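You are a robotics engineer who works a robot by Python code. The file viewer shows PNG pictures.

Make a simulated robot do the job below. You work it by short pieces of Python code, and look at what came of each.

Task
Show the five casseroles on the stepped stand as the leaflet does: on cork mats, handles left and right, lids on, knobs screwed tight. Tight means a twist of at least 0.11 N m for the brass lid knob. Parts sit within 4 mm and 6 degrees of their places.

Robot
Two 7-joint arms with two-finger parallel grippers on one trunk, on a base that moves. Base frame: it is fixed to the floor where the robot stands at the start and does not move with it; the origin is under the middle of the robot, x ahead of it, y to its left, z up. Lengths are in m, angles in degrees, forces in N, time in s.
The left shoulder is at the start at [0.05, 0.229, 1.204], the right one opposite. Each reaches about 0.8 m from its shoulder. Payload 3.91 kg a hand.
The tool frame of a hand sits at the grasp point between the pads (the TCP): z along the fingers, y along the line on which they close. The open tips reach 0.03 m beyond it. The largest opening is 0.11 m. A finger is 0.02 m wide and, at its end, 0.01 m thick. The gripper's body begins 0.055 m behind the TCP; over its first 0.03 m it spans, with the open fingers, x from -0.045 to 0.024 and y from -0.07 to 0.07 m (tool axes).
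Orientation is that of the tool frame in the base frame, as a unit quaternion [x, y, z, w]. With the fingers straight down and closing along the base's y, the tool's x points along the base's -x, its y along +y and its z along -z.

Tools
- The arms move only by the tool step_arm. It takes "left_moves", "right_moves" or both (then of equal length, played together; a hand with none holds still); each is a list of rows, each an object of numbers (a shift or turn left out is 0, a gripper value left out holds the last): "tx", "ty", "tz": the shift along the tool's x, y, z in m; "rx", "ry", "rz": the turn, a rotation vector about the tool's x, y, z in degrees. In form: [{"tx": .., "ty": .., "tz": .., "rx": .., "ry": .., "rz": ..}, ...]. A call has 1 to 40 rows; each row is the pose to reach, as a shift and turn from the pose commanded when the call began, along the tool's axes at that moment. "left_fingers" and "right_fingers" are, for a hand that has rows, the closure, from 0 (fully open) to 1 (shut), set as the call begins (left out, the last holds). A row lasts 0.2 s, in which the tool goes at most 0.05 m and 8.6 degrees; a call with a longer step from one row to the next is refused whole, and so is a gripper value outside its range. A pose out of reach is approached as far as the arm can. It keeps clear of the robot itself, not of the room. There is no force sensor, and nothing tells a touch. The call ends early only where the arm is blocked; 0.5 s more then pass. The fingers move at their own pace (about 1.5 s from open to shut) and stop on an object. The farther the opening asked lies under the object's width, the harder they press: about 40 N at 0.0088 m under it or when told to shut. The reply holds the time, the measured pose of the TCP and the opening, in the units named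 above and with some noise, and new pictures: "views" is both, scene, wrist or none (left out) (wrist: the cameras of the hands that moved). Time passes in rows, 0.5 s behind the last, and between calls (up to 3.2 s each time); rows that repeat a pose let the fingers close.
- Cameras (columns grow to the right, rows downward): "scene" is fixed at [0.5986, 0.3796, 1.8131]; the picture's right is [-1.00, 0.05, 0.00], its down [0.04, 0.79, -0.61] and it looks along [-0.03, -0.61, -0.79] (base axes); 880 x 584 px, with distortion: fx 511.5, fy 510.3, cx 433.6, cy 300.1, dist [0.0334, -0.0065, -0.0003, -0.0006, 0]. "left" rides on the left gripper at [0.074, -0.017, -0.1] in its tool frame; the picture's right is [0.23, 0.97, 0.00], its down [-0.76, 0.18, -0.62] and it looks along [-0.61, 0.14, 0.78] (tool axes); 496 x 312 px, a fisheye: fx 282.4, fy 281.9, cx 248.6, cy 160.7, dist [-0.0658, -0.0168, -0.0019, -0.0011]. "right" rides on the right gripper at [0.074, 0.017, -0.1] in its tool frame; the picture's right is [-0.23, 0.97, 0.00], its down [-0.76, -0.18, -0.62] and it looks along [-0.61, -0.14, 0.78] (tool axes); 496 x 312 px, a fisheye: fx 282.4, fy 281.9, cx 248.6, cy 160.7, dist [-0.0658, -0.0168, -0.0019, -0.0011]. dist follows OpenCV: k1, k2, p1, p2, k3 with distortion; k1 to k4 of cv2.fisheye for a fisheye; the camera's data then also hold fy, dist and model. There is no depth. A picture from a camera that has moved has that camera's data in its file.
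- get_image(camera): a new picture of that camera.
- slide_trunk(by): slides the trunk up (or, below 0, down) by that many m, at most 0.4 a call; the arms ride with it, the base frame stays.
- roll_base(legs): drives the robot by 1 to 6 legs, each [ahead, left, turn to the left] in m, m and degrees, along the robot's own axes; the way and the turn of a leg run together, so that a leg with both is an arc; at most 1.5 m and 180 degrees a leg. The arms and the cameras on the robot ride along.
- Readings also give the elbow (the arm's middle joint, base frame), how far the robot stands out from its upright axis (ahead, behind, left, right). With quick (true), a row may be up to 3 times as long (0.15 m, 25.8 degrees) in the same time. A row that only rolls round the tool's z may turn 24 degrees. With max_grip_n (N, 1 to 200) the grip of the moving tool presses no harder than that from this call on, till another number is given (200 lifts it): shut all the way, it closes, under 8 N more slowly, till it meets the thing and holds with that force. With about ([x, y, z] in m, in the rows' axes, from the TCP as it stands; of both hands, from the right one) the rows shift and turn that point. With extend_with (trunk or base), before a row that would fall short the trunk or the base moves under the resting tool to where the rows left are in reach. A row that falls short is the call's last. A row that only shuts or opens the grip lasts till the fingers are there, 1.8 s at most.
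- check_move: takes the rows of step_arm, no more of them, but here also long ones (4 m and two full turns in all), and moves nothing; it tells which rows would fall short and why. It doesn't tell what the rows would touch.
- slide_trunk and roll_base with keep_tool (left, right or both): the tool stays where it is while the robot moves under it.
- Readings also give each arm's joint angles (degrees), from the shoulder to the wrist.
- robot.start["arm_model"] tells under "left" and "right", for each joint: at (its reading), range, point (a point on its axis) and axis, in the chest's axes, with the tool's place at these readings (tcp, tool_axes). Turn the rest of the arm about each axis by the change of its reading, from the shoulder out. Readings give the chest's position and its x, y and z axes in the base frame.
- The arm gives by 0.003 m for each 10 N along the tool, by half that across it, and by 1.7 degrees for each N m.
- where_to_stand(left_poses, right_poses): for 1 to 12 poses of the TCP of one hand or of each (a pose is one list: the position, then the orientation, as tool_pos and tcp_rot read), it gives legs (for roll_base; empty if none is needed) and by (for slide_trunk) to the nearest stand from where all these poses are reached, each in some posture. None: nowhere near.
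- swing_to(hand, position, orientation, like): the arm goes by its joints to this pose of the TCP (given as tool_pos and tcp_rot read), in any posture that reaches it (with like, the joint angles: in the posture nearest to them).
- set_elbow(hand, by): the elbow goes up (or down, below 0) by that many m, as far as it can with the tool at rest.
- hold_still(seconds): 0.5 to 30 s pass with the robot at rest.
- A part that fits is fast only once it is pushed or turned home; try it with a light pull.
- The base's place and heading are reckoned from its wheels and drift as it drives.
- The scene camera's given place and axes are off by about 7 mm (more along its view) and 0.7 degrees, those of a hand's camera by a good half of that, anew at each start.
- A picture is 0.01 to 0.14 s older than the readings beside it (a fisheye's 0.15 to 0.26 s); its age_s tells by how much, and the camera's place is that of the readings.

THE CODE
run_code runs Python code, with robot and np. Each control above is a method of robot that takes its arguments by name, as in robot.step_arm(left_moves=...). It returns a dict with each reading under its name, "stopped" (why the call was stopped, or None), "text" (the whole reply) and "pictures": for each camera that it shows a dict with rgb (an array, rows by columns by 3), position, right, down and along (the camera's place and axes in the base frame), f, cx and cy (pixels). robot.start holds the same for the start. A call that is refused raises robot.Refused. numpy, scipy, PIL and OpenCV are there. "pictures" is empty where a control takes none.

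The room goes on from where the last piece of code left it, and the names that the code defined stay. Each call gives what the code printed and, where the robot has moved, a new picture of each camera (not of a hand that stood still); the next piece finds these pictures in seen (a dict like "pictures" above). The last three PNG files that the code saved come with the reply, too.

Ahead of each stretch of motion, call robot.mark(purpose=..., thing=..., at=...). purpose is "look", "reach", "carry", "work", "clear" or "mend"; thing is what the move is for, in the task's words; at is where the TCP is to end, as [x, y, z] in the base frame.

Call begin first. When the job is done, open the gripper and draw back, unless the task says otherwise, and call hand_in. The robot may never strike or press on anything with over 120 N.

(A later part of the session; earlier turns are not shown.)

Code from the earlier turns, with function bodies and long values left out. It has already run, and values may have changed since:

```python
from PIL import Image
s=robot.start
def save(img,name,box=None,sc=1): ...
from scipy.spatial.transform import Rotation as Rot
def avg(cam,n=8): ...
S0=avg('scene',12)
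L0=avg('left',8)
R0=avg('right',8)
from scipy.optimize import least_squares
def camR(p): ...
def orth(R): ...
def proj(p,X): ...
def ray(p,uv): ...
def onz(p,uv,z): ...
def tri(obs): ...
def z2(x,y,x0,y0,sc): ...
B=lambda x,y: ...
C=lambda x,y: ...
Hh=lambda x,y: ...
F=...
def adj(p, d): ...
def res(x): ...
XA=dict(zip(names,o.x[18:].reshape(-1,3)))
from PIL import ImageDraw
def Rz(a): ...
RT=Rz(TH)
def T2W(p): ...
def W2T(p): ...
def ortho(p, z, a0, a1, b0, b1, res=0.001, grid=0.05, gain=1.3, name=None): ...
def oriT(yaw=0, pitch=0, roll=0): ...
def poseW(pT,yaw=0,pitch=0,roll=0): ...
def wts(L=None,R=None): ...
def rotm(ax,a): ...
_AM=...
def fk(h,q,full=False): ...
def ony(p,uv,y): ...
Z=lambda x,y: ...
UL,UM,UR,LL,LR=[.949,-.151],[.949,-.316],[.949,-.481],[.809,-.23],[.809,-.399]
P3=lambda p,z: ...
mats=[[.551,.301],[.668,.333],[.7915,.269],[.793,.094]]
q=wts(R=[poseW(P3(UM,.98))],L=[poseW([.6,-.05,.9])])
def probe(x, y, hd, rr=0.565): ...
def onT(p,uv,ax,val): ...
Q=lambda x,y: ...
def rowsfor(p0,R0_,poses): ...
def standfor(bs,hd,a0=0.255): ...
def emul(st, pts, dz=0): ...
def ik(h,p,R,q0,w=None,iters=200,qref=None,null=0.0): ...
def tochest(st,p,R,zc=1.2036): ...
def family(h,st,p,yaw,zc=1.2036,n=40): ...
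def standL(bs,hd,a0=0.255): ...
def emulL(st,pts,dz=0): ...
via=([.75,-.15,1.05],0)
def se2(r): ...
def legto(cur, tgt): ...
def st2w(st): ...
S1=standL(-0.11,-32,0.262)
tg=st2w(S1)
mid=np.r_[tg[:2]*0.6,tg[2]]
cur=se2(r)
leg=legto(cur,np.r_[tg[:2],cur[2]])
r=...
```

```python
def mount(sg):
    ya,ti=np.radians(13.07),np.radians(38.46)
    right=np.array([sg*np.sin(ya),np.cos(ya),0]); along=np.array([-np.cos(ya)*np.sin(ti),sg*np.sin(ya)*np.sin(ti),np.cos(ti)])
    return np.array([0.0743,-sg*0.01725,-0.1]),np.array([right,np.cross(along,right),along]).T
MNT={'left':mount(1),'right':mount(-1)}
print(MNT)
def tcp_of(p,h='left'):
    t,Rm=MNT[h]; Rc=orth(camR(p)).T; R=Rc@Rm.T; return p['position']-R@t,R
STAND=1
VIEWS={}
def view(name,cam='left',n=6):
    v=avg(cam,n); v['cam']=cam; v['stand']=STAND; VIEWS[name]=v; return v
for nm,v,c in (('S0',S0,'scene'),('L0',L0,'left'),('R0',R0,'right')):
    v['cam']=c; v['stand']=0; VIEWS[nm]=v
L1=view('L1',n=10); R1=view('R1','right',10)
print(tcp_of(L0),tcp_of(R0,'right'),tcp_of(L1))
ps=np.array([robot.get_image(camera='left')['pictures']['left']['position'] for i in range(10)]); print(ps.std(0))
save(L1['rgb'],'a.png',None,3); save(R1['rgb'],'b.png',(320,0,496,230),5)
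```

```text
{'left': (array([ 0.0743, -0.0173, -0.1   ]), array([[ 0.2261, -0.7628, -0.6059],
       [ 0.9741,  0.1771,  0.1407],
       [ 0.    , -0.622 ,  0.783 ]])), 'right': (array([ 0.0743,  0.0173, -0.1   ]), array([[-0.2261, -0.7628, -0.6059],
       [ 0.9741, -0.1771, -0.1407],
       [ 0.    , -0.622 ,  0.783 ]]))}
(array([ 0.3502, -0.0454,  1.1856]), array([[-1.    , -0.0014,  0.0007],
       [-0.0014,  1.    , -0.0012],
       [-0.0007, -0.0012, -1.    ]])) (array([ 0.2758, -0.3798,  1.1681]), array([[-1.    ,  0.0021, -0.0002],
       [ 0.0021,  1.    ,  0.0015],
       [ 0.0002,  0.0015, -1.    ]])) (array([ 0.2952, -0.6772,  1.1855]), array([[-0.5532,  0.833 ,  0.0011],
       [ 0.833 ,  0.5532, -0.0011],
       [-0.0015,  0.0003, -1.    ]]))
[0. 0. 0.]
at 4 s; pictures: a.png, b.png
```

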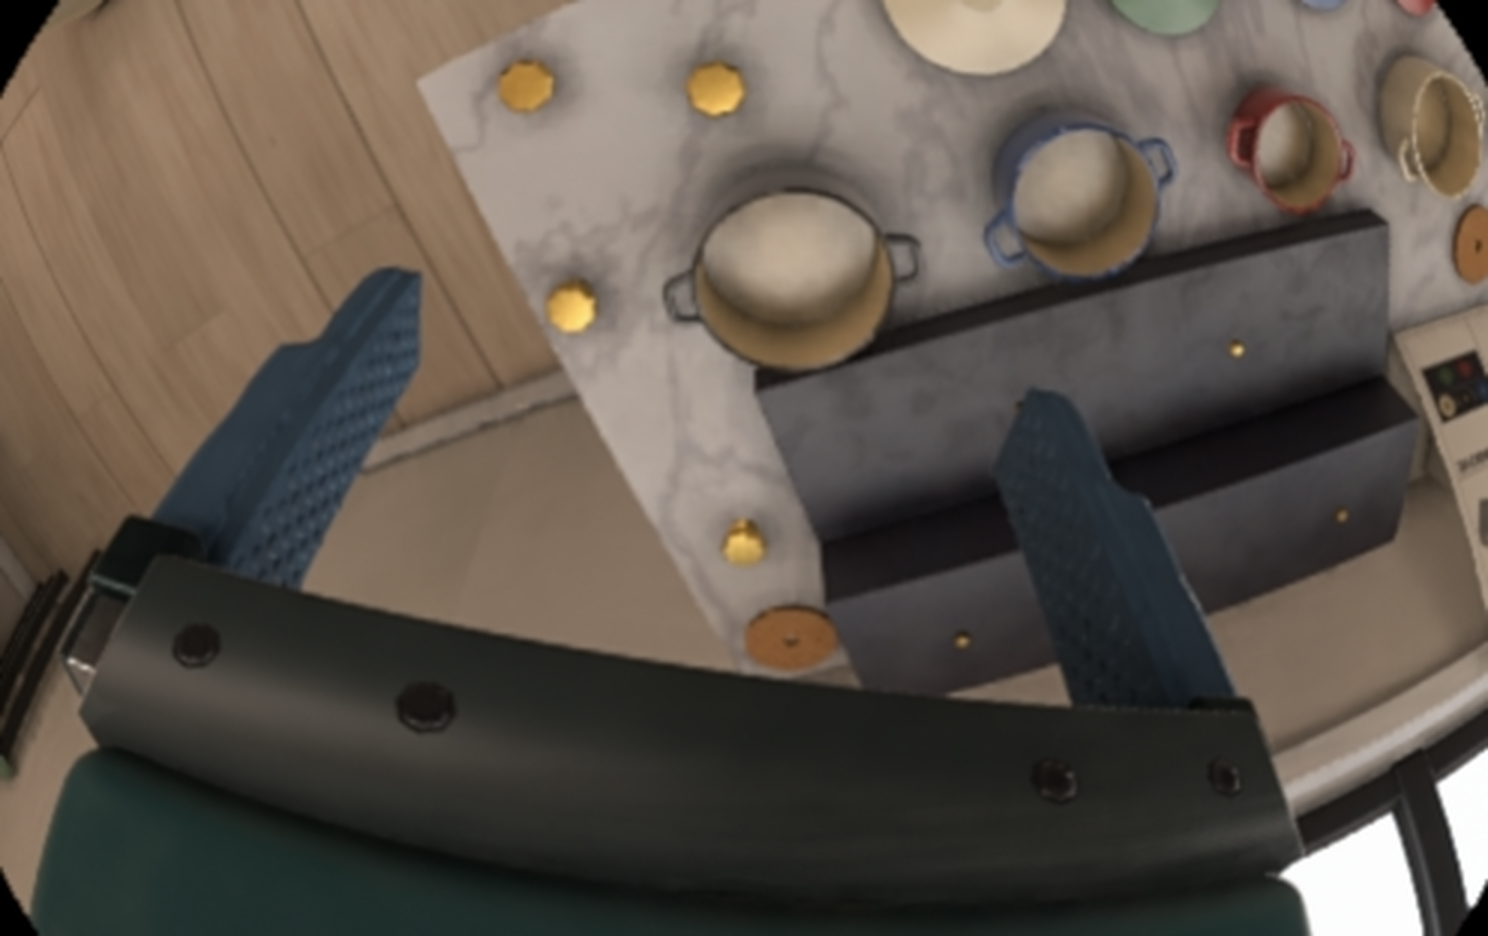

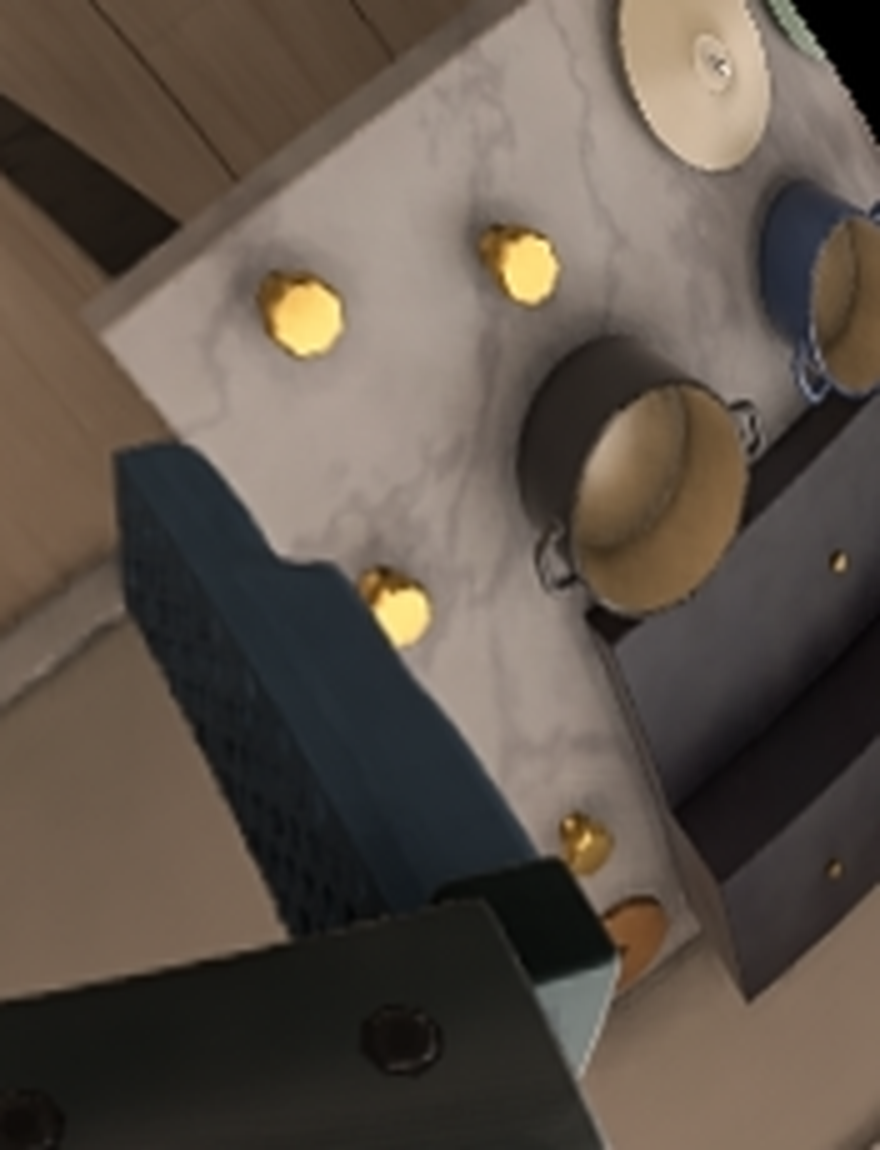

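```python
OBS=[]  # (view, landmark, uv, sigma)
for k,o_ in F.items():
    for c,uv in o_.items():
        OBS.append(({'S':'S0','L':'L0','R':'R0'}[c],k,np.array(uv,float),1.0 if k.startswith(('knob','tab','stand')) else 0.5))
def ob(v,k,uv,sg=0.5): 
    global OBS
    OBS=[o for o in OBS if not(o[0]==v and o[1]==k)]; OBS.append((v,k,np.array(uv,float),sg))
for k,uv in dict(pinUL=B(175,469),pinUM=B(288,296),pinUR=B(386,146),standNR=B(701,213),upNL=B(219,601),upNR=B(521,105),upFR=B(345,64)).items(): ob('S0',k,uv,0.5)
ob('L0','pinUL',Hh(23,513)) if False else None
for k,uv in dict(knob1=(526,85),knob2=(716,89),knob3=(571,307),knob4=(744,547),tabNR=(417,82),pinLL=(1237,349),pinUL=(1342,516),pinUR=(962,640),standNL=(1388,223),standNR=(756,388),upNL=(1416,414),upNR=(826,604),mat4=(1478,245),mat5=(791,641)).items(): ob('L1',k,Hh(*uv),0.6)
R5=lambda x,y:z2(x,y,320,0,5)
for k,uv in dict(knob1=(308,318),knob2=(530,268),knob3=(403,614),knob4=(593,853),tabNR=(101,337),pinLR=(839,562),pinUR=(834,868),stud_cream=(722,67),upNR=(722,888),upFR=(749,1000),standNR=(610,648)).items(): ob('R1',k,R5(*uv),0.7)
GROUPS=[['mat1','mat2','mat3','mat4','mat5'],['knob1','knob2','knob3','knob4','knob5'],['pinLL','pinLR'],['pinUL','pinUM','pinUR'],['tabNR','tabNL'],['standNL','standNR'],['upNL','upNR','upFR']]
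LM={k:W2T(v) for k,v in XA.items()}
LM.update(pinUL=np.array([.949,-.151,.893]),pinUM=np.array([.949,-.316,.893]),pinUR=np.array([.949,-.481,.893]),standNR=np.array([.74,-.561,.826]),upNL=np.array([.88,-.067,.888]),upNR=np.array([.878,-.56,.888]),upFR=np.array([1.016,-.56,.888]),mat5=np.array([.99,-.62,.807]))
CAL=dict(scene=np.zeros(6),left=np.zeros(6),right=np.zeros(6),stand={0:np.zeros(3),1:np.zeros(3)},view={})
PIV={0:np.zeros(3),1:np.array([.135,-.36,0])}
def standT(k,cal=None):
    cal=cal or CAL; d=cal['stand'][k]; R=Rz(d[2]); return R,PIV[k]+np.array([d[0],d[1],0])-R@PIV[k]   # reckoned -> true
def truecam(v,cal=None,name=None):
    cal=cal or CAL
    if v['cam']=='scene': return adj(v,cal['scene'])
    p,R=tcp_of(v,v['cam']); d=cal[v['cam']]; t,Rm=MNT[v['cam']]
    if name in cal['view']:
        e=cal['view'][name]; p=p+e[:3]; R=Rot.from_rotvec(e[3:]).as_matrix()@R
    Rs,ts=standT(v['stand'],cal); p=Rs@p+ts; R=Rs@R
    Rc=R@Rot.from_rotvec(d[3:]).as_matrix()@Rm
    q=dict(v); q['position']=p+R@(t+d[:3]); q['right'],q['down'],q['along']=Rc.T
    return q
def TC(name): return truecam(VIEWS[name],name=name)
EXTRA=[]
def bundle(verbose=True):
    lms=sorted({o[1] for o in OBS}); vs=sorted({o[0] for o in OBS if VIEWS[o[0]]['cam']!='scene'}); sts=sorted(k for k in CAL['stand'] if k>0)
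    x0=np.r_[CAL['scene'],CAL['left'],CAL['right'],np.ravel([CAL['stand'][k] for k in sts]),np.ravel([CAL['view'].get(v,np.zeros(6)) for v in vs]),np.ravel([LM[k] for k in lms])]
    n1=18+3*len(sts); n2=n1+6*len(vs)
    sg=np.r_[[.005]*3,[.008]*3,([.003]*3+[.005]*3)*2,[.02,.02,.03]*len(sts),([.0006]*3+[.0015]*3)*len(vs)]
    byv={}
    for o in OBS: byv.setdefault(o[0],[]).append(o)
    def un(x):
        cal=dict(scene=x[:6],left=x[6:12],right=x[12:18],stand={0:np.zeros(3),**{k:x[18+3*i:21+3*i] for i,k in enumerate(sts)}},view={v:x[n1+6*i:n1+6*i+6] for i,v in enumerate(vs)})
        return cal,dict(zip(lms,x[n2:].reshape(-1,3)))
    def f(x,det=False):
        cal,L=un(x); r=[x[:n2]/sg]; D=[]
        for v,os_ in byv.items():
            e=proj(truecam(VIEWS[v],cal,v),T2W([L[o[1]] for o in os_]))-np.array([o[2] for o in os_])
            r.append((e/np.array([o[3] for o in os_])[:,None]).ravel())
            if det: D+=[(v,o[1],np.round(ee,1)) for o,ee in zip(os_,e) if np.hypot(*ee)>2.2*o[3]]
        for g in GROUPS:
            z=np.array([L[k][2] for k in g if k in L])
            if len(z): r.append((z-z.mean())/.0003)
        r.append(np.ravel([(L[k]-LM[k])/.1 for k in lms]))
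        for ex in EXTRA: r.append(np.atleast_1d(ex(cal,L)))
        return D if det else np.concatenate(r)
    o=least_squares(f,x0,loss='soft_l1',f_scale=2.0,x_scale=0.001,max_nfev=30)
    cal,L=un(o.x); CAL.update(cal); LM.update(L)
    if verbose:
        print('cost',o.cost,'n',len(OBS)); print('scene',CAL['scene'],'\nleft',CAL['left'],'\nright',CAL['right'],'\nstand',CAL['stand']); print(f(o.x,True))
bundle()
for k in sorted(LM): print(k,LM[k])
```

```text
cost 17.722901594899838 n 78
scene [ 0.001  -0.0007 -0.0017  0.0033  0.0034  0.0036] 
left [ 0.      0.0018  0.0024 -0.0002  0.0029  0.0056] 
right [ 0.0006 -0.0014 -0.0032  0.0018 -0.0028 -0.0044] 
stand {0: array([0., 0., 0.]), 1: array([0.0103, 0.0096, 0.0267])}
[]
knob1 [ 0.5042 -0.614   0.8204]
knob2 [ 0.5489 -0.5171  0.8205]
knob3 [ 0.645  -0.6498  0.8205]
knob4 [ 0.8688 -0.619   0.8205]
knob5 [0.8062 0.1855 0.8205]
mat1 [0.5507 0.3006 0.8074]
mat2 [0.6679 0.3323 0.8073]
mat3 [0.7909 0.2681 0.8073]
mat4 [0.7928 0.0934 0.8074]
mat5 [ 0.9974 -0.6235  0.8074]
pinLL [ 0.8086 -0.2303  0.8339]
pinLR [ 0.8082 -0.3993  0.8339]
pinUL [ 0.9484 -0.151   0.893 ]
pinUM [ 0.9479 -0.3156  0.893 ]
pinUR [ 0.9478 -0.48    0.893 ]
standNL [ 0.7404 -0.0667  0.8259]
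standNR [ 0.7391 -0.563   0.8258]
stud_black [0.5368 0.1699 0.8228]
stud_blue [ 0.5221 -0.0959  0.8245]
stud_cream [ 0.5335 -0.3576  0.8223]
stud_green [ 0.5385 -0.2337  0.8232]
stud_red [0.5312 0.0251 0.8238]
tabNL [0.47   0.391  0.7952]
tabNR [ 0.4711 -0.6833  0.7952]
upFR [ 1.0159 -0.5627  0.8867]
upNL [ 0.8792 -0.0692  0.8866]
upNR [ 0.8796 -0.5634  0.8867]
at 4 s; pictures: none, as the robot has not moved
```

```python
def t2r(p,R):   # table frame (true) -> reckoned base frame
    Rs,ts=standT(STAND); return Rs.T@(T2W(p)-ts),Rs.T@RT@R
def r2t(p,R):
    Rs,ts=standT(STAND); return W2T(Rs@p+ts),RT.T@Rs@R
def meas(r,h='left'): return np.array(r[h+'_tool_pos']),Rot.from_quat(r[h+'_tcp_rot']).as_matrix()
def yawof(R): return np.degrees(np.arctan2(-R[1,0],-R[0,0]))
def tiltof(R): return np.degrees(R[:2,2])
CMD={}; YAW={}
def sync(r,h='left',pic=None):
    p,R=meas(r,h)
    if pic is not None:
        p2,R2=tcp_of(pic,h); p=(p+p2)/2; R=orth(R+R2)
    CMD[h]=(p,oriT(yawof(R)))
    y=yawof(r2t(*CMD[h])[1]); y0=YAW.get(h,0); YAW[h]=y0+(y-y0+180)%360-180
sync(r,'left',L1)
def cmdT(h='left'):
    p,R=r2t(*CMD[h]); y=yawof(R); y0=YAW[h]; return np.r_[p,y0+(y-y0+180)%360-180]
def mkpath(W,v=0.042,w=8.0,blend=0.04,acc=0.014,vend=0.004):
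    W=np.array(W,float); sc=np.array([1,1,1,v/w]); P=W*sc
    pts=[P[0]]
    for i in range(1,len(P)-1):
        a,b,c=P[i-1],P[i],P[i+1]; la,lc=np.linalg.norm(b-a),np.linalg.norm(c-b)
        if la<1e-6 or lc<1e-6: pts.append(b); continue
        ra=min(blend,la*.5); rc=min(blend,lc*.5); A_=b+(a-b)/la*ra; C_=b+(c-b)/lc*rc
        for t in np.linspace(0,1,12): pts.append((1-t)**2*A_+2*t*(1-t)*b+t*t*C_)
    pts.append(P[-1]); pts=np.array(pts); d=np.diff(pts,axis=0)
    ds=np.maximum(np.linalg.norm(d[:,:3],axis=1),np.abs(d[:,3]))+1e-9; S=np.r_[0,np.cumsum(ds)]; L=S[-1]
    for n in range(1,200):
        i=np.arange(n); st=np.minimum(np.minimum(acc*(i+1),vend+acc*(n-1-i)),v)
        if st.sum()>=L: break
    ss=np.cumsum(st)*L/st.sum()
    return np.stack([np.interp(ss,S,pts[:,k]) for k in range(4)],1)/sc
LAST={}
def rows_T(path,h='left'):
    p0,R0_=CMD[h]; y0=cmdT(h)[3]; rows=[]
    for w_ in path:
        p,_=t2r(w_[:3],np.eye(3)); t=R0_.T@(p-p0)
        rows.append(dict(tx=float(t[0]),ty=float(t[1]),tz=float(t[2]),rz=float(-(w_[3]-y0))))
    return rows
def show(r,h='left'):
    p,R=r2t(*meas(r,h)); c=cmdT(h)
    print('t',r['t'],'stop',r['stopped'],'| meas',p,'yaw %.2f'%yawof(R),'tilt',np.round(tiltof(R),2),'| cmd',c,'| d(mm)',np.round((p-c[:3])*1000,1),'| w',r[h+'_gripper_width'],'\n   q',r[h+'_joint angles'],'elbow',r2t(np.array(r[h+'_elbow']),np.eye(3))[0],'chest z',r['chest position'][2])
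def play(path,h='left',open_=None,grip=None,check=True,views='wrist',**kw):
    assert len(path)<=40,len(path)
    rows=rows_T(path,h); a={h+'_moves':rows}
    if check:
        q=robot.check_move(**a)
        if 'every row is in reach' not in q['text']: print('NOT MOVED:',q['text']); raise RuntimeError('reach')
    if open_ is not None: a[h+'_fingers']=float(np.clip(1-open_/0.11,0,1))
    if grip is not None: a['max_grip_n']=grip
    r=robot.step_arm(views=views,**a,**kw); LAST['r']=r
    if r['stopped']:
        print('STOPPED',r['text']); sync(r,h); show(r,h); raise RuntimeError('stopped')
    e=path[-1]; CMD[h]=t2r(e[:3],oriT(e[3])); YAW[h]=e[3]
    show(r,h); return r
def go(*W,h='left',pre=0,post=0,v=0.042,w=8.0,blend=0.04,acc=0.014,vend=0.004,**kw):
    c=cmdT(h); path=mkpath([c]+list(W),v,w,blend,acc,vend)
    path=np.array([c]*pre+list(path)+[path[-1]]*post)
    return play(path,h,**kw)
def mark(pu,th,pT): robot.mark(purpose=pu,thing=th,at=[float(x) for x in t2r(pT[:3],np.eye(3))[0]])
print(cmdT())
m=LM['mat4']
mark('reach','cork mat',[m[0],m[1],.831])
r=go([.74,-.33,1.10,-15],[.79,-.05,1.02,10],[m[0],m[1],.96,20],blend=0.1,open_=0.10)
v=view('m4a'); save(v['rgb'],'a.png',None,3)
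```

```text
[  0.5388  -0.4972   1.1853 -32.9068]
t 8.7 stop None | meas [0.793  0.0955 0.9605] yaw 19.86 tilt [-0.11 -0.04] | cmd [ 0.7928  0.0934  0.96   20.    ] | d(mm) [0.2 2.2 0.5] | w 0.1 
   q [87.6, 111.6, -98.1, 102.6, 88.6, -79.8, 43.8] elbow [0.5165 0.1967 1.2081] chest z 1.2033
at 9 s; pictures: scene, left, a.png
```

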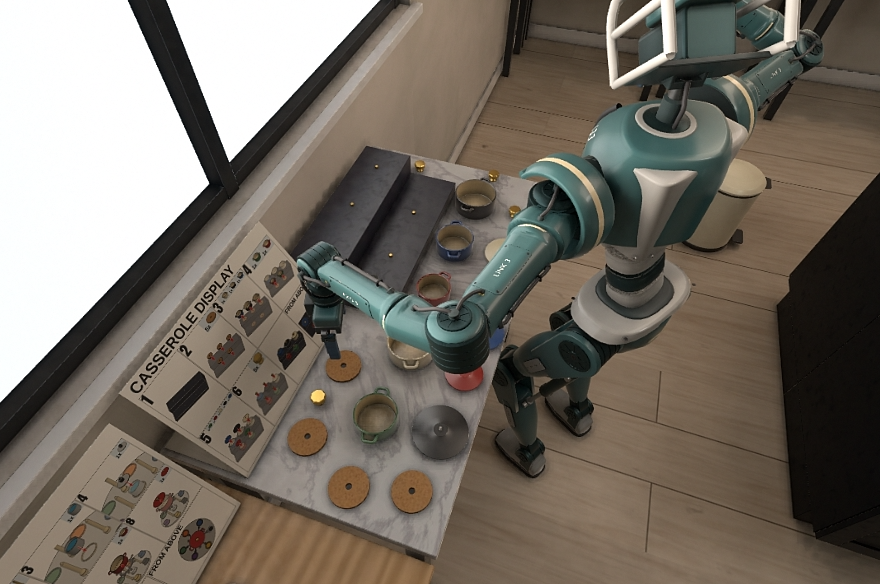

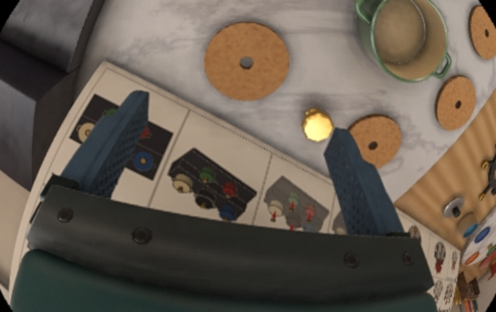

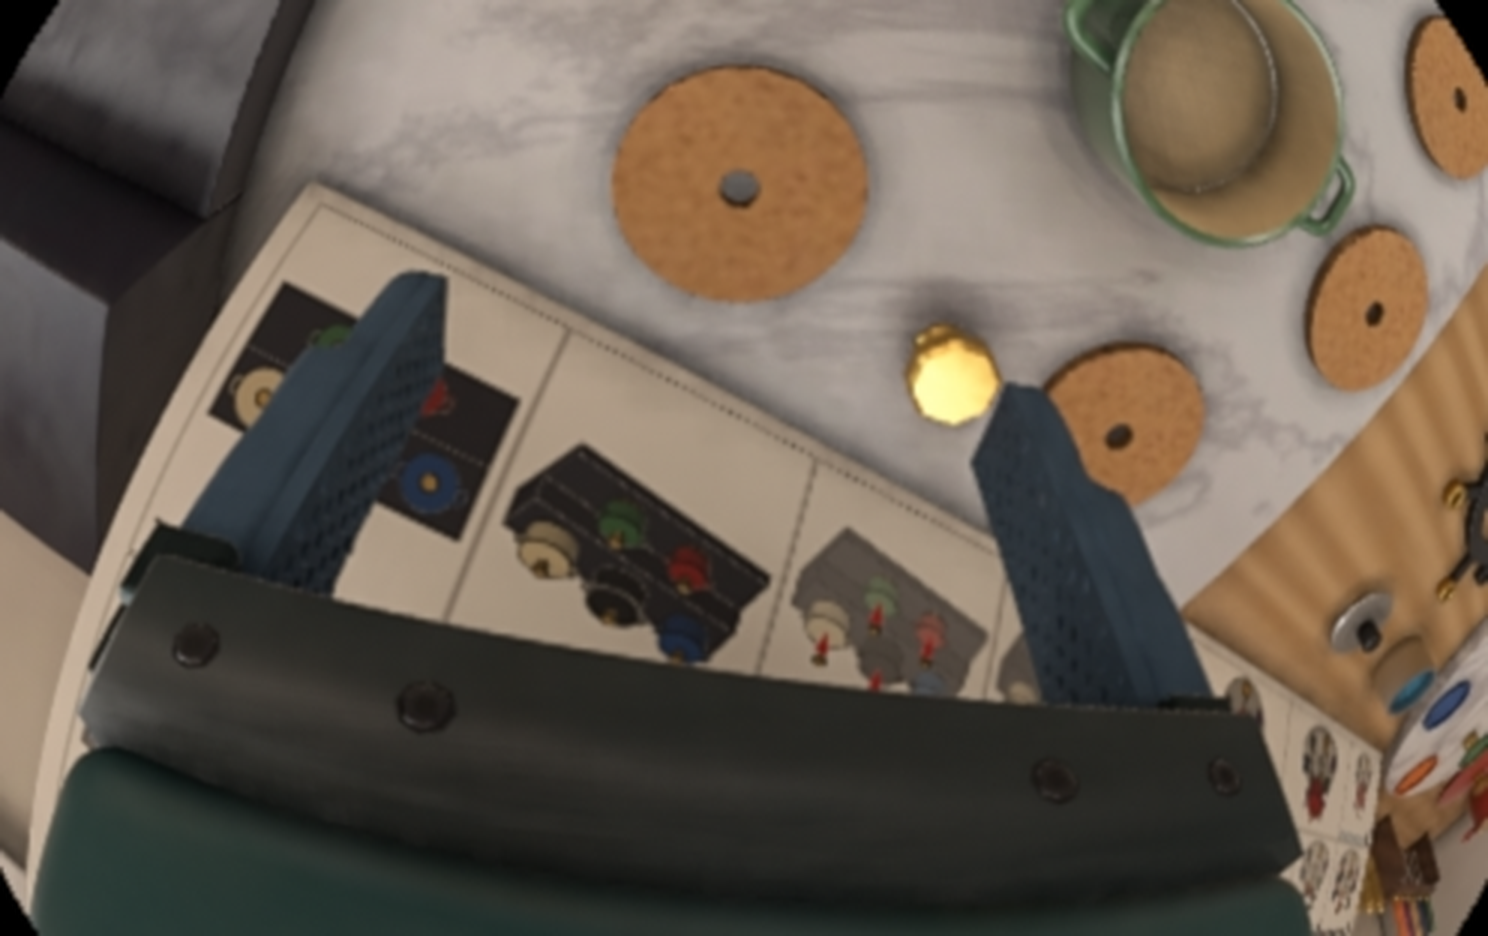

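```python
from scipy.ndimage import map_coordinates, gaussian_filter1d
def samp(v,uv):
    im=v.get('f32'); im=v['rgb'].astype(np.float32) if im is None else im
    return np.stack([map_coordinates(im[...,k],[uv[:,1],uv[:,0]],order=1,cval=np.nan) for k in range(3)],1)
def fitc(xy,c0,r0,fixr=False,fs=0.0003):
    if fixr:
        o=least_squares(lambda x:np.hypot(*(xy-x).T)-r0,np.array(c0[:2]),loss='cauchy',f_scale=fs); x=np.r_[o.x,r0]
    else:
        o=least_squares(lambda x:np.hypot(*(xy-x[:2]).T)-x[2],np.r_[c0[:2],r0],loss='cauchy',f_scale=fs); x=o.x
    return x,np.hypot(*(xy-x[:2]).T)-x[2]
def circ(v,c,r,feat=None,wins=(0.006,0.003,0.0015),angs=None,fixr=False,mask=None,minq=0.35):
    # edge of a level circle (table frame); feat(rgb) is high inside; None: any colour edge
    c=np.array(c,float); angs=np.radians(np.arange(0,360,4) if angs is None else np.array(angs))
    for win in wins:
        dr=np.linspace(-win-0.001,win+0.001,81); E=[];St=[]
        for a in angs:
            d=np.array([np.cos(a),np.sin(a),0]); P=c+np.outer(r+dr,d); uv=proj(v,T2W(P)); col=samp(v,uv)
            if np.isnan(col).any(): continue
            if mask is not None and mask[int(round(uv[40,1])),int(round(uv[40,0]))]: continue
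            px=np.linalg.norm(uv[-1]-uv[0])/80; sg=max(0.7/px,1)
            if feat is None: g=np.linalg.norm(gaussian_filter1d(col,sg,axis=0,order=1,mode='nearest'),axis=1)
            else: g=-gaussian_filter1d(feat(col),sg,order=1,mode='nearest')
            g=np.where(np.abs(dr)<=win,g,-1e9); i=int(np.argmax(g))
            if g[i-1]<-1e8 or g[i+1]<-1e8: continue
            off=0.5*(g[i-1]-g[i+1])/(g[i-1]-2*g[i]+g[i+1]-1e-12)
            E.append(c[:2]+d[:2]*(r+dr[i]+off*(dr[1]-dr[0]))); St.append(g[i]/px)
        E=np.array(E);St=np.array(St); E=E[St>minq*np.percentile(St,70)]
        x,e=fitc(E,c,r,fixr); c[:2]=x[:2]; r=x[2]
    return dict(c=c,r=r,n=int((abs(e)<.0005).sum()),rms=float(np.median(abs(e))),E=E,uv=proj(v,T2W(c))[0])
cork=lambda c:c[:,0]-c[:,2]
def overlay(v,items,name='a.png',box=None,sc=3,gain=1.0):
    im=Image.fromarray(np.clip(v['rgb']*float(gain),0,255).astype(np.uint8)); box=box or (0,0,im.width,im.height); im=im.crop(box); im=im.resize((int(im.width*sc),int(im.height*sc)),Image.BICUBIC); d=ImageDraw.Draw(im)
    for it in items:
        c,r=it[0],it[1]; col=it[2] if len(it)>2 else (0,255,0)
        a=np.linspace(0,2*np.pi,73 if r>0.01 else 25); P=np.array(c)+np.stack([r*np.cos(a),r*np.sin(a),0*a],1)
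        uv=(proj(v,T2W(P))-box[:2]+.5)*sc-.5
        for u in uv: d.ellipse([u[0]-1,u[1]-1,u[0]+1,u[1]+1],fill=col)
    if name: im.save(name)
    return im
def matobs(vn,ks,sg=0.25,**kw):
    v=TC(vn); out=[]
    for k in ks:
        f=circ(v,LM[k],0.04,cork,**kw); print(vn,k,f['c'],'r %.4f'%f['r'],f['n'],'%.5f'%f['rms'],'d',np.round((f['c']-LM[k])*1000,1)); ob(vn,k,f['uv'],sg); out.append((f['c'],f['r']))
    return out
matobs('S0',['mat1','mat2','mat3','mat4']); matobs('L0',['mat1','mat2','mat4'],0.35); matobs('L1',['mat5'],0.4)
it=matobs('m4a',['mat4','mat3','mat2'])
ob('m4a','knob5',Hh(954,383),1.0); ob('m4a','upNL',Hh(107,304),1.0)
bundle()
for k in sorted(LM):
    if k.startswith(('mat','pin','tab')): print(k,LM[k])
it=matobs('m4a',['mat4','mat3','mat2']); matobs('S0',['mat1','mat2','mat3','mat4'])
overlay(TC('m4a'),it);
```

```text
S0 mat1 [0.5507 0.3009 0.8074] r 0.0396 90 0.00007 d [-0.   0.3  0. ]
S0 mat2 [0.6682 0.3328 0.8073] r 0.0397 90 0.00005 d [0.3 0.5 0. ]
S0 mat3 [0.7905 0.2684 0.8073] r 0.0398 90 0.00007 d [-0.4  0.3  0. ]
S0 mat4 [0.7927 0.0938 0.8074] r 0.0398 90 0.00007 d [-0.1  0.4  0. ]
L0 mat1 [0.5492 0.2996 0.8074] r 0.0397 90 0.00008 d [-1.5 -1.   0. ]
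L0 mat2 [0.6669 0.3316 0.8073] r 0.0397 90 0.00007 d [-1.1 -0.7  0. ]
L0 mat4 [0.7919 0.0933 0.8074] r 0.0399 90 0.00007 d [-0.9 -0.   0. ]
L1 mat5 [ 0.9963 -0.6239  0.8074] r 0.0402 90 0.00005 d [-1.1 -0.5  0. ]
m4a mat4 [0.8002 0.0998 0.8074] r 0.0398 90 0.00009 d [7.4 6.4 0. ]
m4a mat3 [0.7981 0.275  0.8073] r 0.0396 55 0.00012 d [7.2 6.9 0. ]
m4a mat2 [0.6759 0.3395 0.8073] r 0.0400 85 0.00011 d [8.  7.2 0. ]
cost 24.302875313964222 n 83
scene [0.0008 0.004  0.0011 0.0033 0.0034 0.0025] 
left [ 0.0035  0.004   0.0042 -0.0013  0.0007  0.0075] 
right [ 0.0031 -0.0006 -0.0037  0.0016 -0.0001 -0.0029] 
stand {0: array([0., 0., 0.]), 1: array([0.0042, 0.0031, 0.029 ])}
[]
mat1 [0.5493 0.303  0.8034]
mat2 [0.6677 0.3352 0.8034]
mat3 [0.7908 0.2703 0.8035]
mat4 [0.7929 0.094  0.8033]
mat5 [ 0.9977 -0.6288  0.8034]
pinLL [ 0.8085 -0.2318  0.8299]
pinLR [ 0.8079 -0.402   0.8299]
pinUL [ 0.9492 -0.1522  0.8897]
pinUM [ 0.9486 -0.318   0.8897]
pinUR [ 0.9483 -0.4837  0.8896]
tabNL [0.4685 0.3941 0.7911]
tabNR [ 0.4682 -0.6883  0.7911]
m4a mat4 [0.7929 0.094  0.8033] r 0.0401 90 0.00010 d [ 0.  -0.1  0. ]
m4a mat3 [0.7915 0.2699 0.8035] r 0.0408 51 0.00011 d [ 0.8 -0.4  0. ]
m4a mat2 [0.6677 0.3354 0.8034] r 0.0404 85 0.00011 d [0.  0.2 0. ]
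S0 mat1 [0.5494 0.3031 0.8034] r 0.0399 90 0.00007 d [0.1 0.1 0. ]
S0 mat2 [0.6678 0.3352 0.8034] r 0.0399 90 0.00005 d [ 0. -0.  0.]
S0 mat3 [0.7908 0.2701 0.8035] r 0.0400 90 0.00008 d [ 0.  -0.2  0. ]
S0 mat4 [0.7928 0.0943 0.8033] r 0.0401 90 0.00007 d [-0.1  0.3  0. ]
at 9 s; pictures: a.png
```

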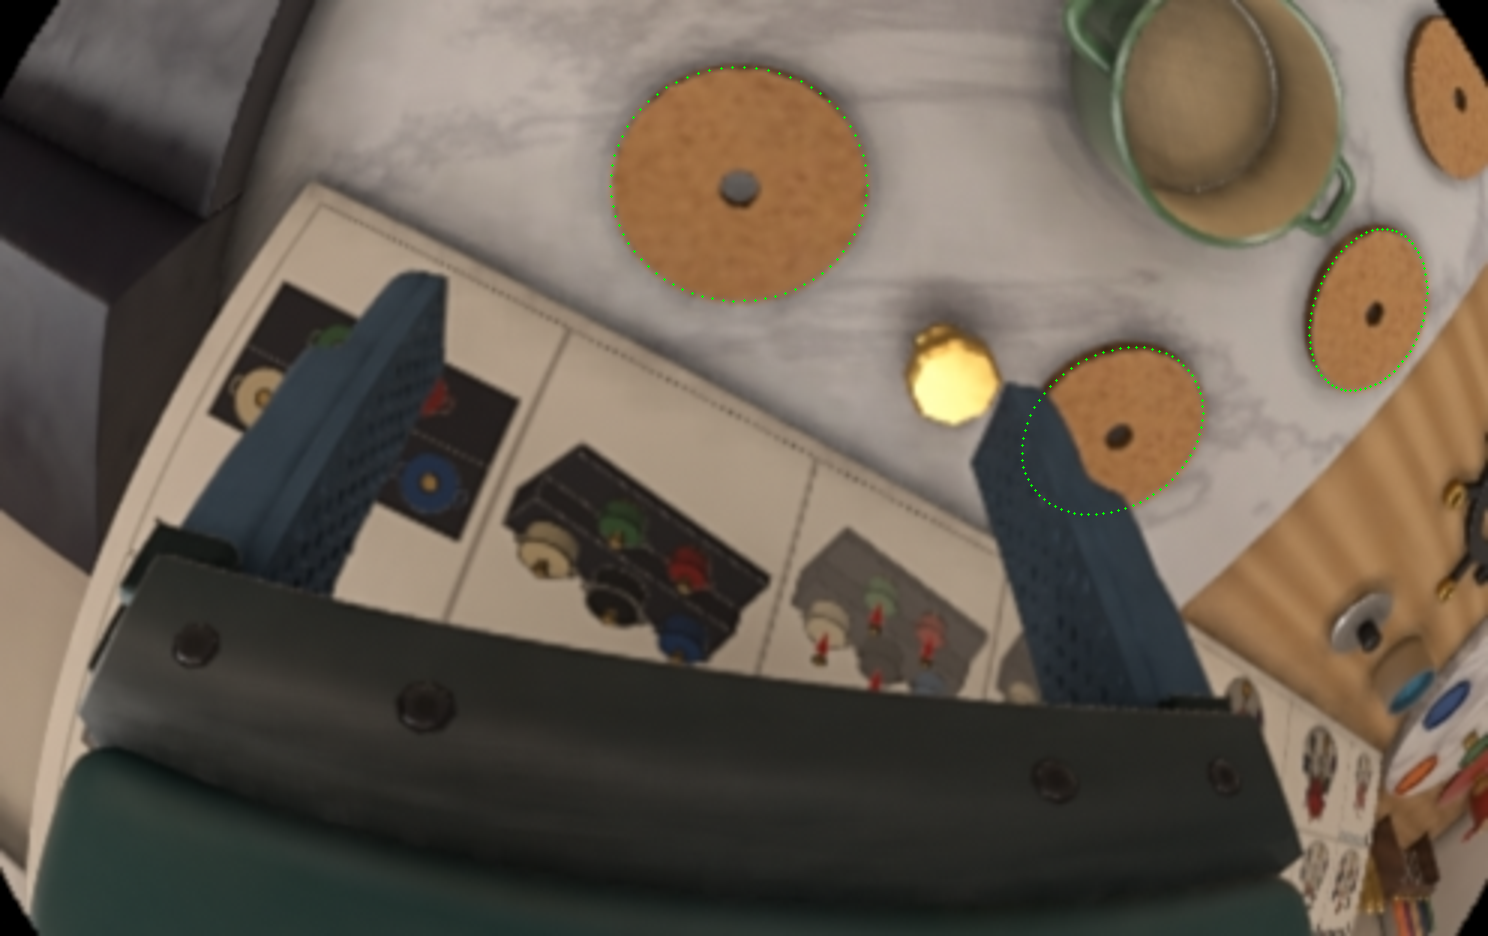

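```python
def toolcam(h='left',cal=None):
    cal=cal or CAL; d=cal[h]; t,Rm=MNT[h]; q=dict(VIEWS['L0']); q['position']=t+d[:3]; q['right'],q['down'],q['along']=(Rot.from_rotvec(d[3:]).as_matrix()@Rm).T; return q
def tipcorners(w): return np.array([[.01,-w/2,.03],[-.01,-w/2,.03],[.01,w/2,.03],[-.01,w/2,.03],[.01,-w/2-.01,.03],[.01,w/2+.01,.03]])
print(proj(toolcam(),tipcorners(.11)))
def crop2(vn,boxes,name,sc=10,pts=None,gain=1.5):
    ims=[]
    for b in boxes:
        im=Image.fromarray(np.clip(VIEWS[vn]['rgb']*gain,0,255).astype(np.uint8)).crop(b).resize(((b[2]-b[0])*sc,(b[3]-b[1])*sc),Image.BICUBIC); d=ImageDraw.Draw(im)
        if pts is not None:
            for u in (pts-b[:2]+.5)*sc-.5: d.ellipse([u[0]-3,u[1]-3,u[0]+3,u[1]+3],fill=(255,0,0))
        ims.append(np.array(im))
    Image.fromarray(np.hstack(ims)).save(name)
crop2('L0',[(100,75,160,145),(315,115,375,185)],'a.png',pts=proj(toolcam(),tipcorners(.11)))
crop2('L1',[(100,75,160,145),(315,115,375,185)],'b.png',pts=proj(toolcam(),tipcorners(.11)))
crop2('m4a',[(110,75,170,145),(305,115,365,185)],'c.png',pts=proj(toolcam(),tipcorners(.10)))
```

```text
[[140.6728  95.9941]
 [140.0127 127.8897]
 [341.6465 134.1574]
 [328.6111 161.6398]
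 [123.7159  93.7319]
 [356.5416 137.8053]]
at 9 s; pictures: a.png, b.png, c.png
```

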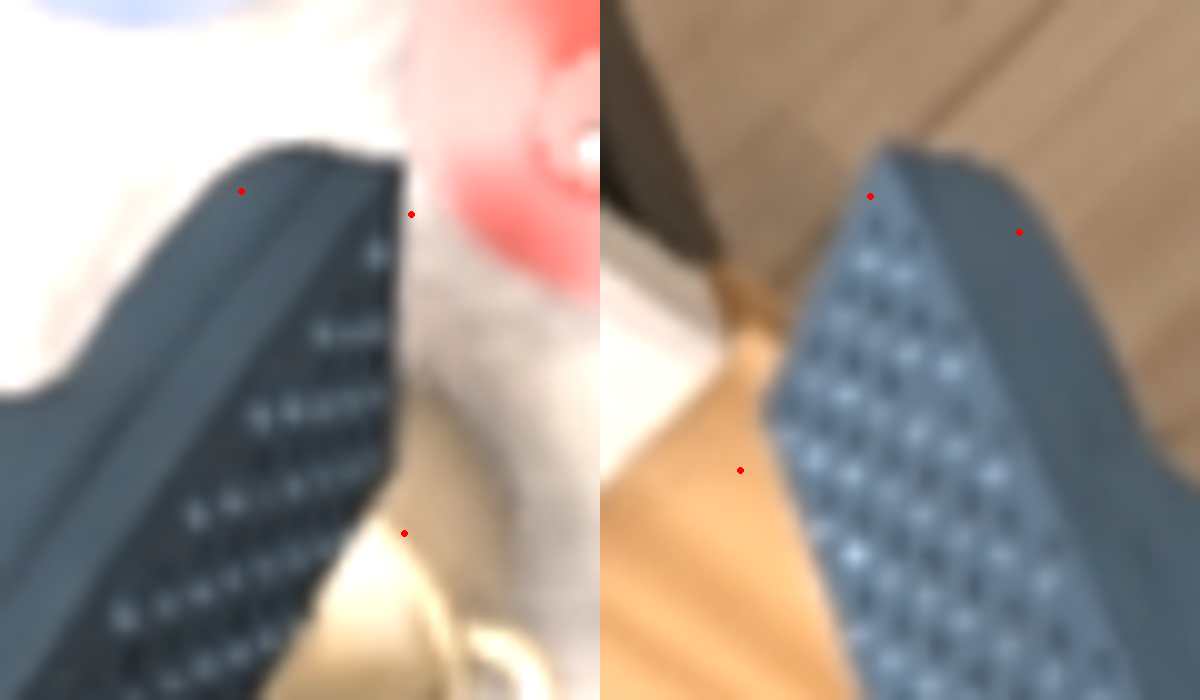

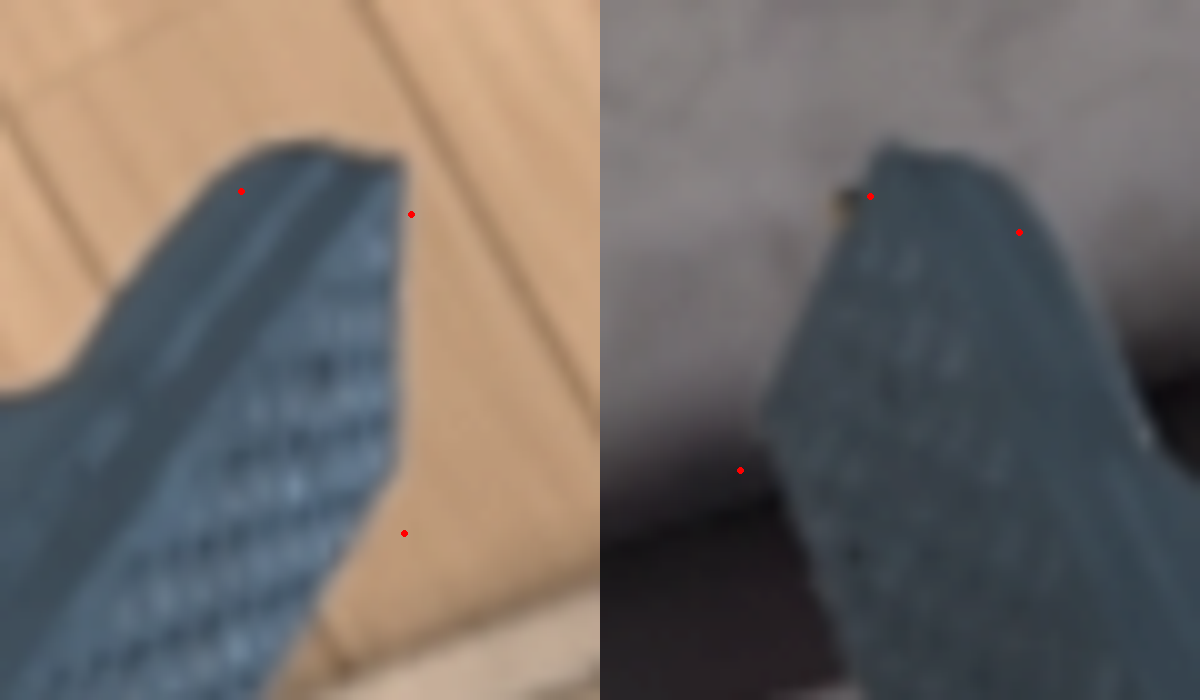

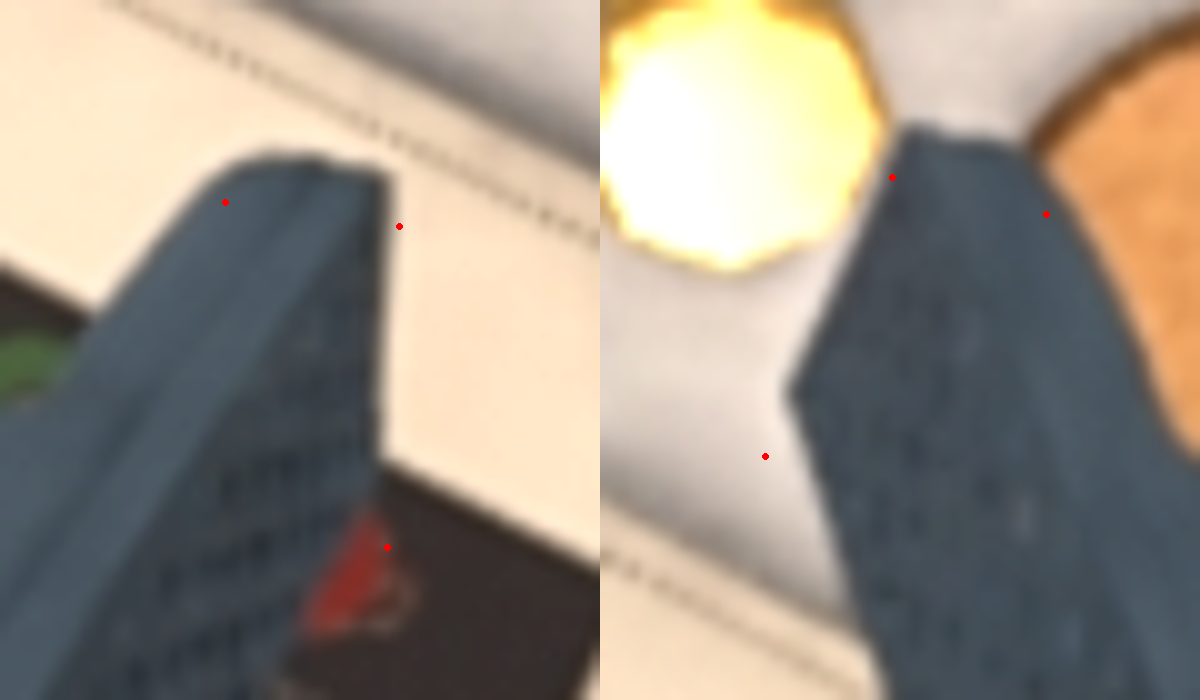

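```python
TIPOBS=[(.1101,np.array([[140.0,90.2],[139.2,121.7],[343.0,128.8],[330.7,155.7]])),(.1000,np.array([[148.5,92.0],[147.3,123.2],[335.3,126.7],[323.1,154.0]]))]
def ex_tips(cal,L):
    tc=toolcam('left',cal); return np.ravel([(proj(tc,tipcorners(w)[:4])-uv)/0.8 for w,uv in TIPOBS])
EXTRA[:]=[ex_tips]
bundle(); print(ex_tips(CAL,LM)*.8)
for k in sorted(LM):
    if k.startswith(('mat','pin','tab')): print(k,LM[k])
print(CAL['view'])
m=LM['mat4']
r=go([m[0],m[1],.86,20])
v=view('m4b'); it=matobs('m4b',['mat4'])
overlay(TC('m4b'),it);
```

```text
cost 30.149530385585685 n 83
scene [0.0029 0.0064 0.0025 0.0025 0.0012 0.0025] 
left [-0.0001  0.0046  0.004  -0.0012  0.001   0.0082] 
right [ 0.0011 -0.0012 -0.004   0.0019 -0.0009 -0.0024] 
stand {0: array([0., 0., 0.]), 1: array([0.0047, 0.0029, 0.029 ])}
[]
[ 0.0275 -0.5531  0.0119  0.4973  0.2465 -0.3303 -0.5601  0.8821  0.4874 -1.1478  0.3206  0.3463 -0.0171 -0.1993 -0.6374  1.0514]
mat1 [0.5531 0.3052 0.8023]
mat2 [0.6717 0.3375 0.8024]
mat3 [0.7957 0.2722 0.8024]
mat4 [0.7971 0.0956 0.8023]
mat5 [ 1.0023 -0.6304  0.8024]
pinLL [ 0.8135 -0.2318  0.8284]
pinLR [ 0.8128 -0.4027  0.8284]
pinUL [ 0.9546 -0.1523  0.8884]
pinUM [ 0.954  -0.3187  0.8884]
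pinUR [ 0.9537 -0.485   0.8884]
tabNL [0.4722 0.3967 0.7892]
tabNR [ 0.4716 -0.6903  0.7891]
{'L0': array([-0.    ,  0.0002,  0.0003,  0.0001, -0.0003, -0.0001]), 'L1': array([ 0.0001,  0.0002,  0.0001,  0.0007, -0.0004,  0.    ]), 'R0': array([ 0.    , -0.0003,  0.    , -0.001 ,  0.0001, -0.0002]), 'R1': array([ 0.0002,  0.0002,  0.0001,  0.0003, -0.0008,  0.0004]), 'm4a': array([-0.0002, -0.0003, -0.0007, -0.0012,  0.0002,  0.0001])}
t 10.4 stop None | meas [0.7981 0.0985 0.8599] yaw 19.99 tilt [-0.15  0.06] | cmd [ 0.7971  0.0956  0.86   20.    ] | d(mm) [ 1.   2.8 -0.1] | w 0.1 
   q [84.7, 103.9, -114.5, 93.3, 89.5, -60.5, 41.9] elbow [0.5485 0.176  1.204 ] chest z 1.2021
m4b mat4 [0.7961 0.0939 0.8023] r 0.0407 88 0.00012 d [-1.1 -1.7  0. ]
at 10 s; pictures: scene, left, a.png
```

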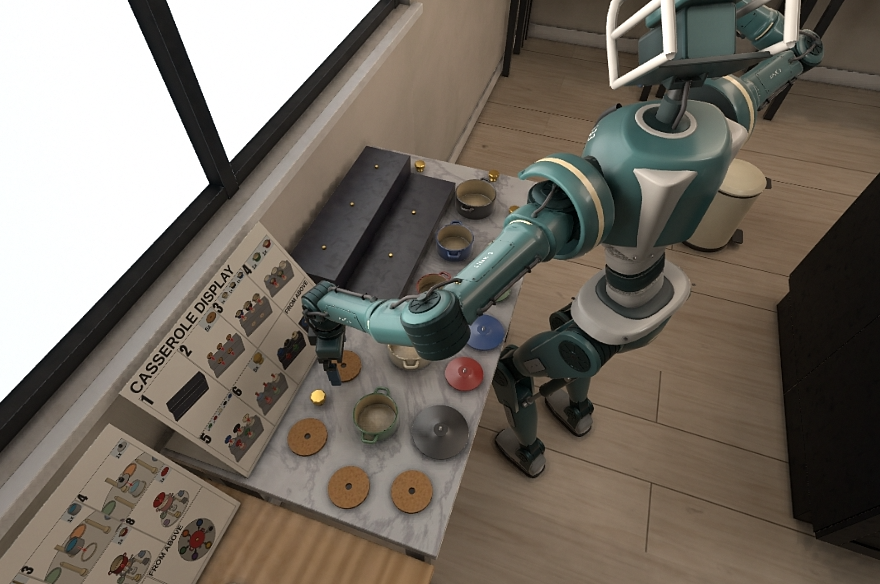

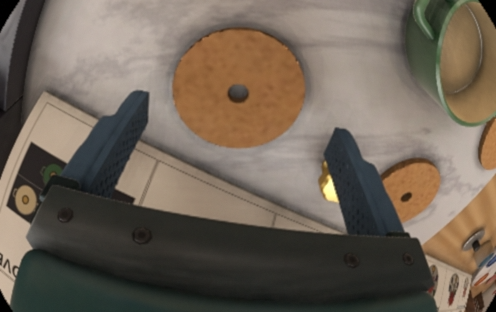

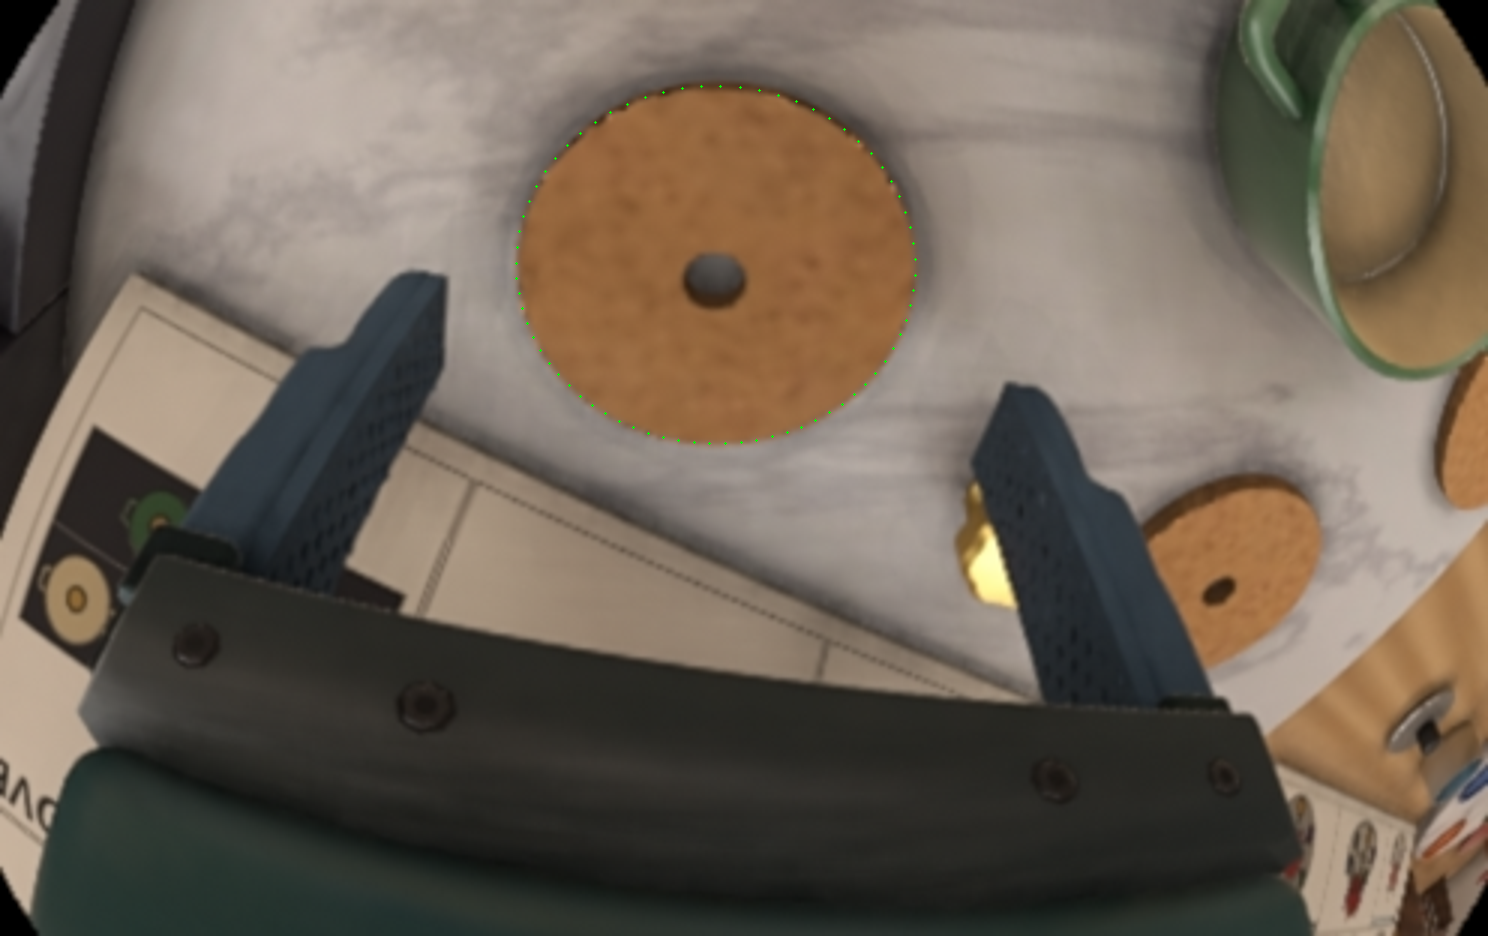

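```python
RADS={}  # (view,landmark)->(tan of the apparent radius, kind, sigma px)
def radob(vn,k,f,kind,sg=0.25):
    v=TC(vn); hgt=v['position'][2]-f['c'][2]; D=np.linalg.norm(v['position']-T2W(f['c']))
    RADS[(vn,k)]=(f['r']/hgt,kind,sg*D/v['f'])
def ex_rad(cal,L):
    by={}
    for (vn,k),(t,kind,sg) in RADS.items():
        z=truecam(VIEWS[vn],cal,vn)['position'][2]; by.setdefault(kind,[]).append((t*(z-L[k][2]),sg))
    out=[]
    for kind,l in by.items():
        l=np.array(l); m_=np.average(l[:,0],weights=l[:,1]**-2); out+=list((l[:,0]-m_)/l[:,1]); RAD[kind]=m_
    return np.array(out)
RAD={}
EXTRA[:]=[ex_tips,ex_rad]
for vn in ('m4a','m4b'): radob(vn,'mat4',circ(TC(vn),LM['mat4'],.04,cork),'mat',0.15)
matobs('m4b',['mat3'],0.5,angs=np.arange(90,270,4))
bundle(); print(RAD)
for k in sorted(LM):
    if k.startswith(('mat','pin','tab')): print(k,LM[k])
for vn in ('m4a','m4b'): matobs(vn,['mat4'])
v=TC('m4b')
for z in (0.803,0.799,0.796,0.793):
    f=circ(v,np.r_[LM['mat4'][:2],z],0.0062,lambda c:c[:,2],wins=(0.002,),angs=np.arange(-40,80,4)); print(z,f['c'],f['r'])
f=circ(v,LM['mat4'],0.0062,lambda c:-cork(c),wins=(0.002,0.001)); print(f['c'],f['r'])
m=LM['mat4']
overlay(v,[(m,.0062),(m-[0,0,.006],.0062,(255,0,0)),(m-[0,0,.008],.0062,(0,0,255)),(m,RAD['mat']),(m-[0,0,.008],RAD['mat'],(0,0,255))],box=(165,15,315,155),sc=8,gain=1.4);
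```

```text
m4b mat3 [0.7947 0.2732 0.8024] r 0.0411 38 0.00009 d [-1.   1.1  0. ]
cost 34.82210316940193 n 85
scene [0.0022 0.0044 0.0004 0.0026 0.0023 0.0027] 
left [-0.0003  0.0047  0.0039 -0.0009  0.0022  0.0083] 
right [ 0.001  -0.0005 -0.0043  0.0017 -0.0002 -0.0026] 
stand {0: array([0., 0., 0.]), 1: array([0.0044, 0.004 , 0.0297])}
[]
{'mat': np.float64(0.04011966851710384)}
mat1 [0.5516 0.3039 0.8042]
mat2 [0.6697 0.3361 0.8043]
mat3 [0.7931 0.271  0.8043]
mat4 [0.7946 0.0953 0.8042]
mat5 [ 0.9987 -0.6281  0.8042]
pinLL [ 0.8112 -0.2311  0.8298]
pinLR [ 0.8106 -0.4014  0.8298]
pinUL [ 0.9519 -0.1518  0.8895]
pinUM [ 0.9513 -0.3177  0.8894]
pinUR [ 0.951  -0.4835  0.8894]
tabNL [0.4711 0.395  0.7909]
tabNR [ 0.4707 -0.6884  0.7909]
m4a mat4 [0.7946 0.0954 0.8042] r 0.0400 90 0.00010 d [0.  0.1 0. ]
m4b mat4 [0.7946 0.0952 0.8042] r 0.0401 89 0.00012 d [-0.  -0.1  0. ]
0.803 [0.7931 0.0948 0.803 ] 0.005811561338249119
0.799 [0.793  0.0944 0.799 ] 0.007074055227721313
0.796 [0.7949 0.0954 0.796 ] 0.006415118168854243
0.793 [0.7966 0.0967 0.793 ] 0.0057199210815327
[0.7948 0.0953 0.8042] 0.006162474828252897
at 10 s; pictures: a.png
```

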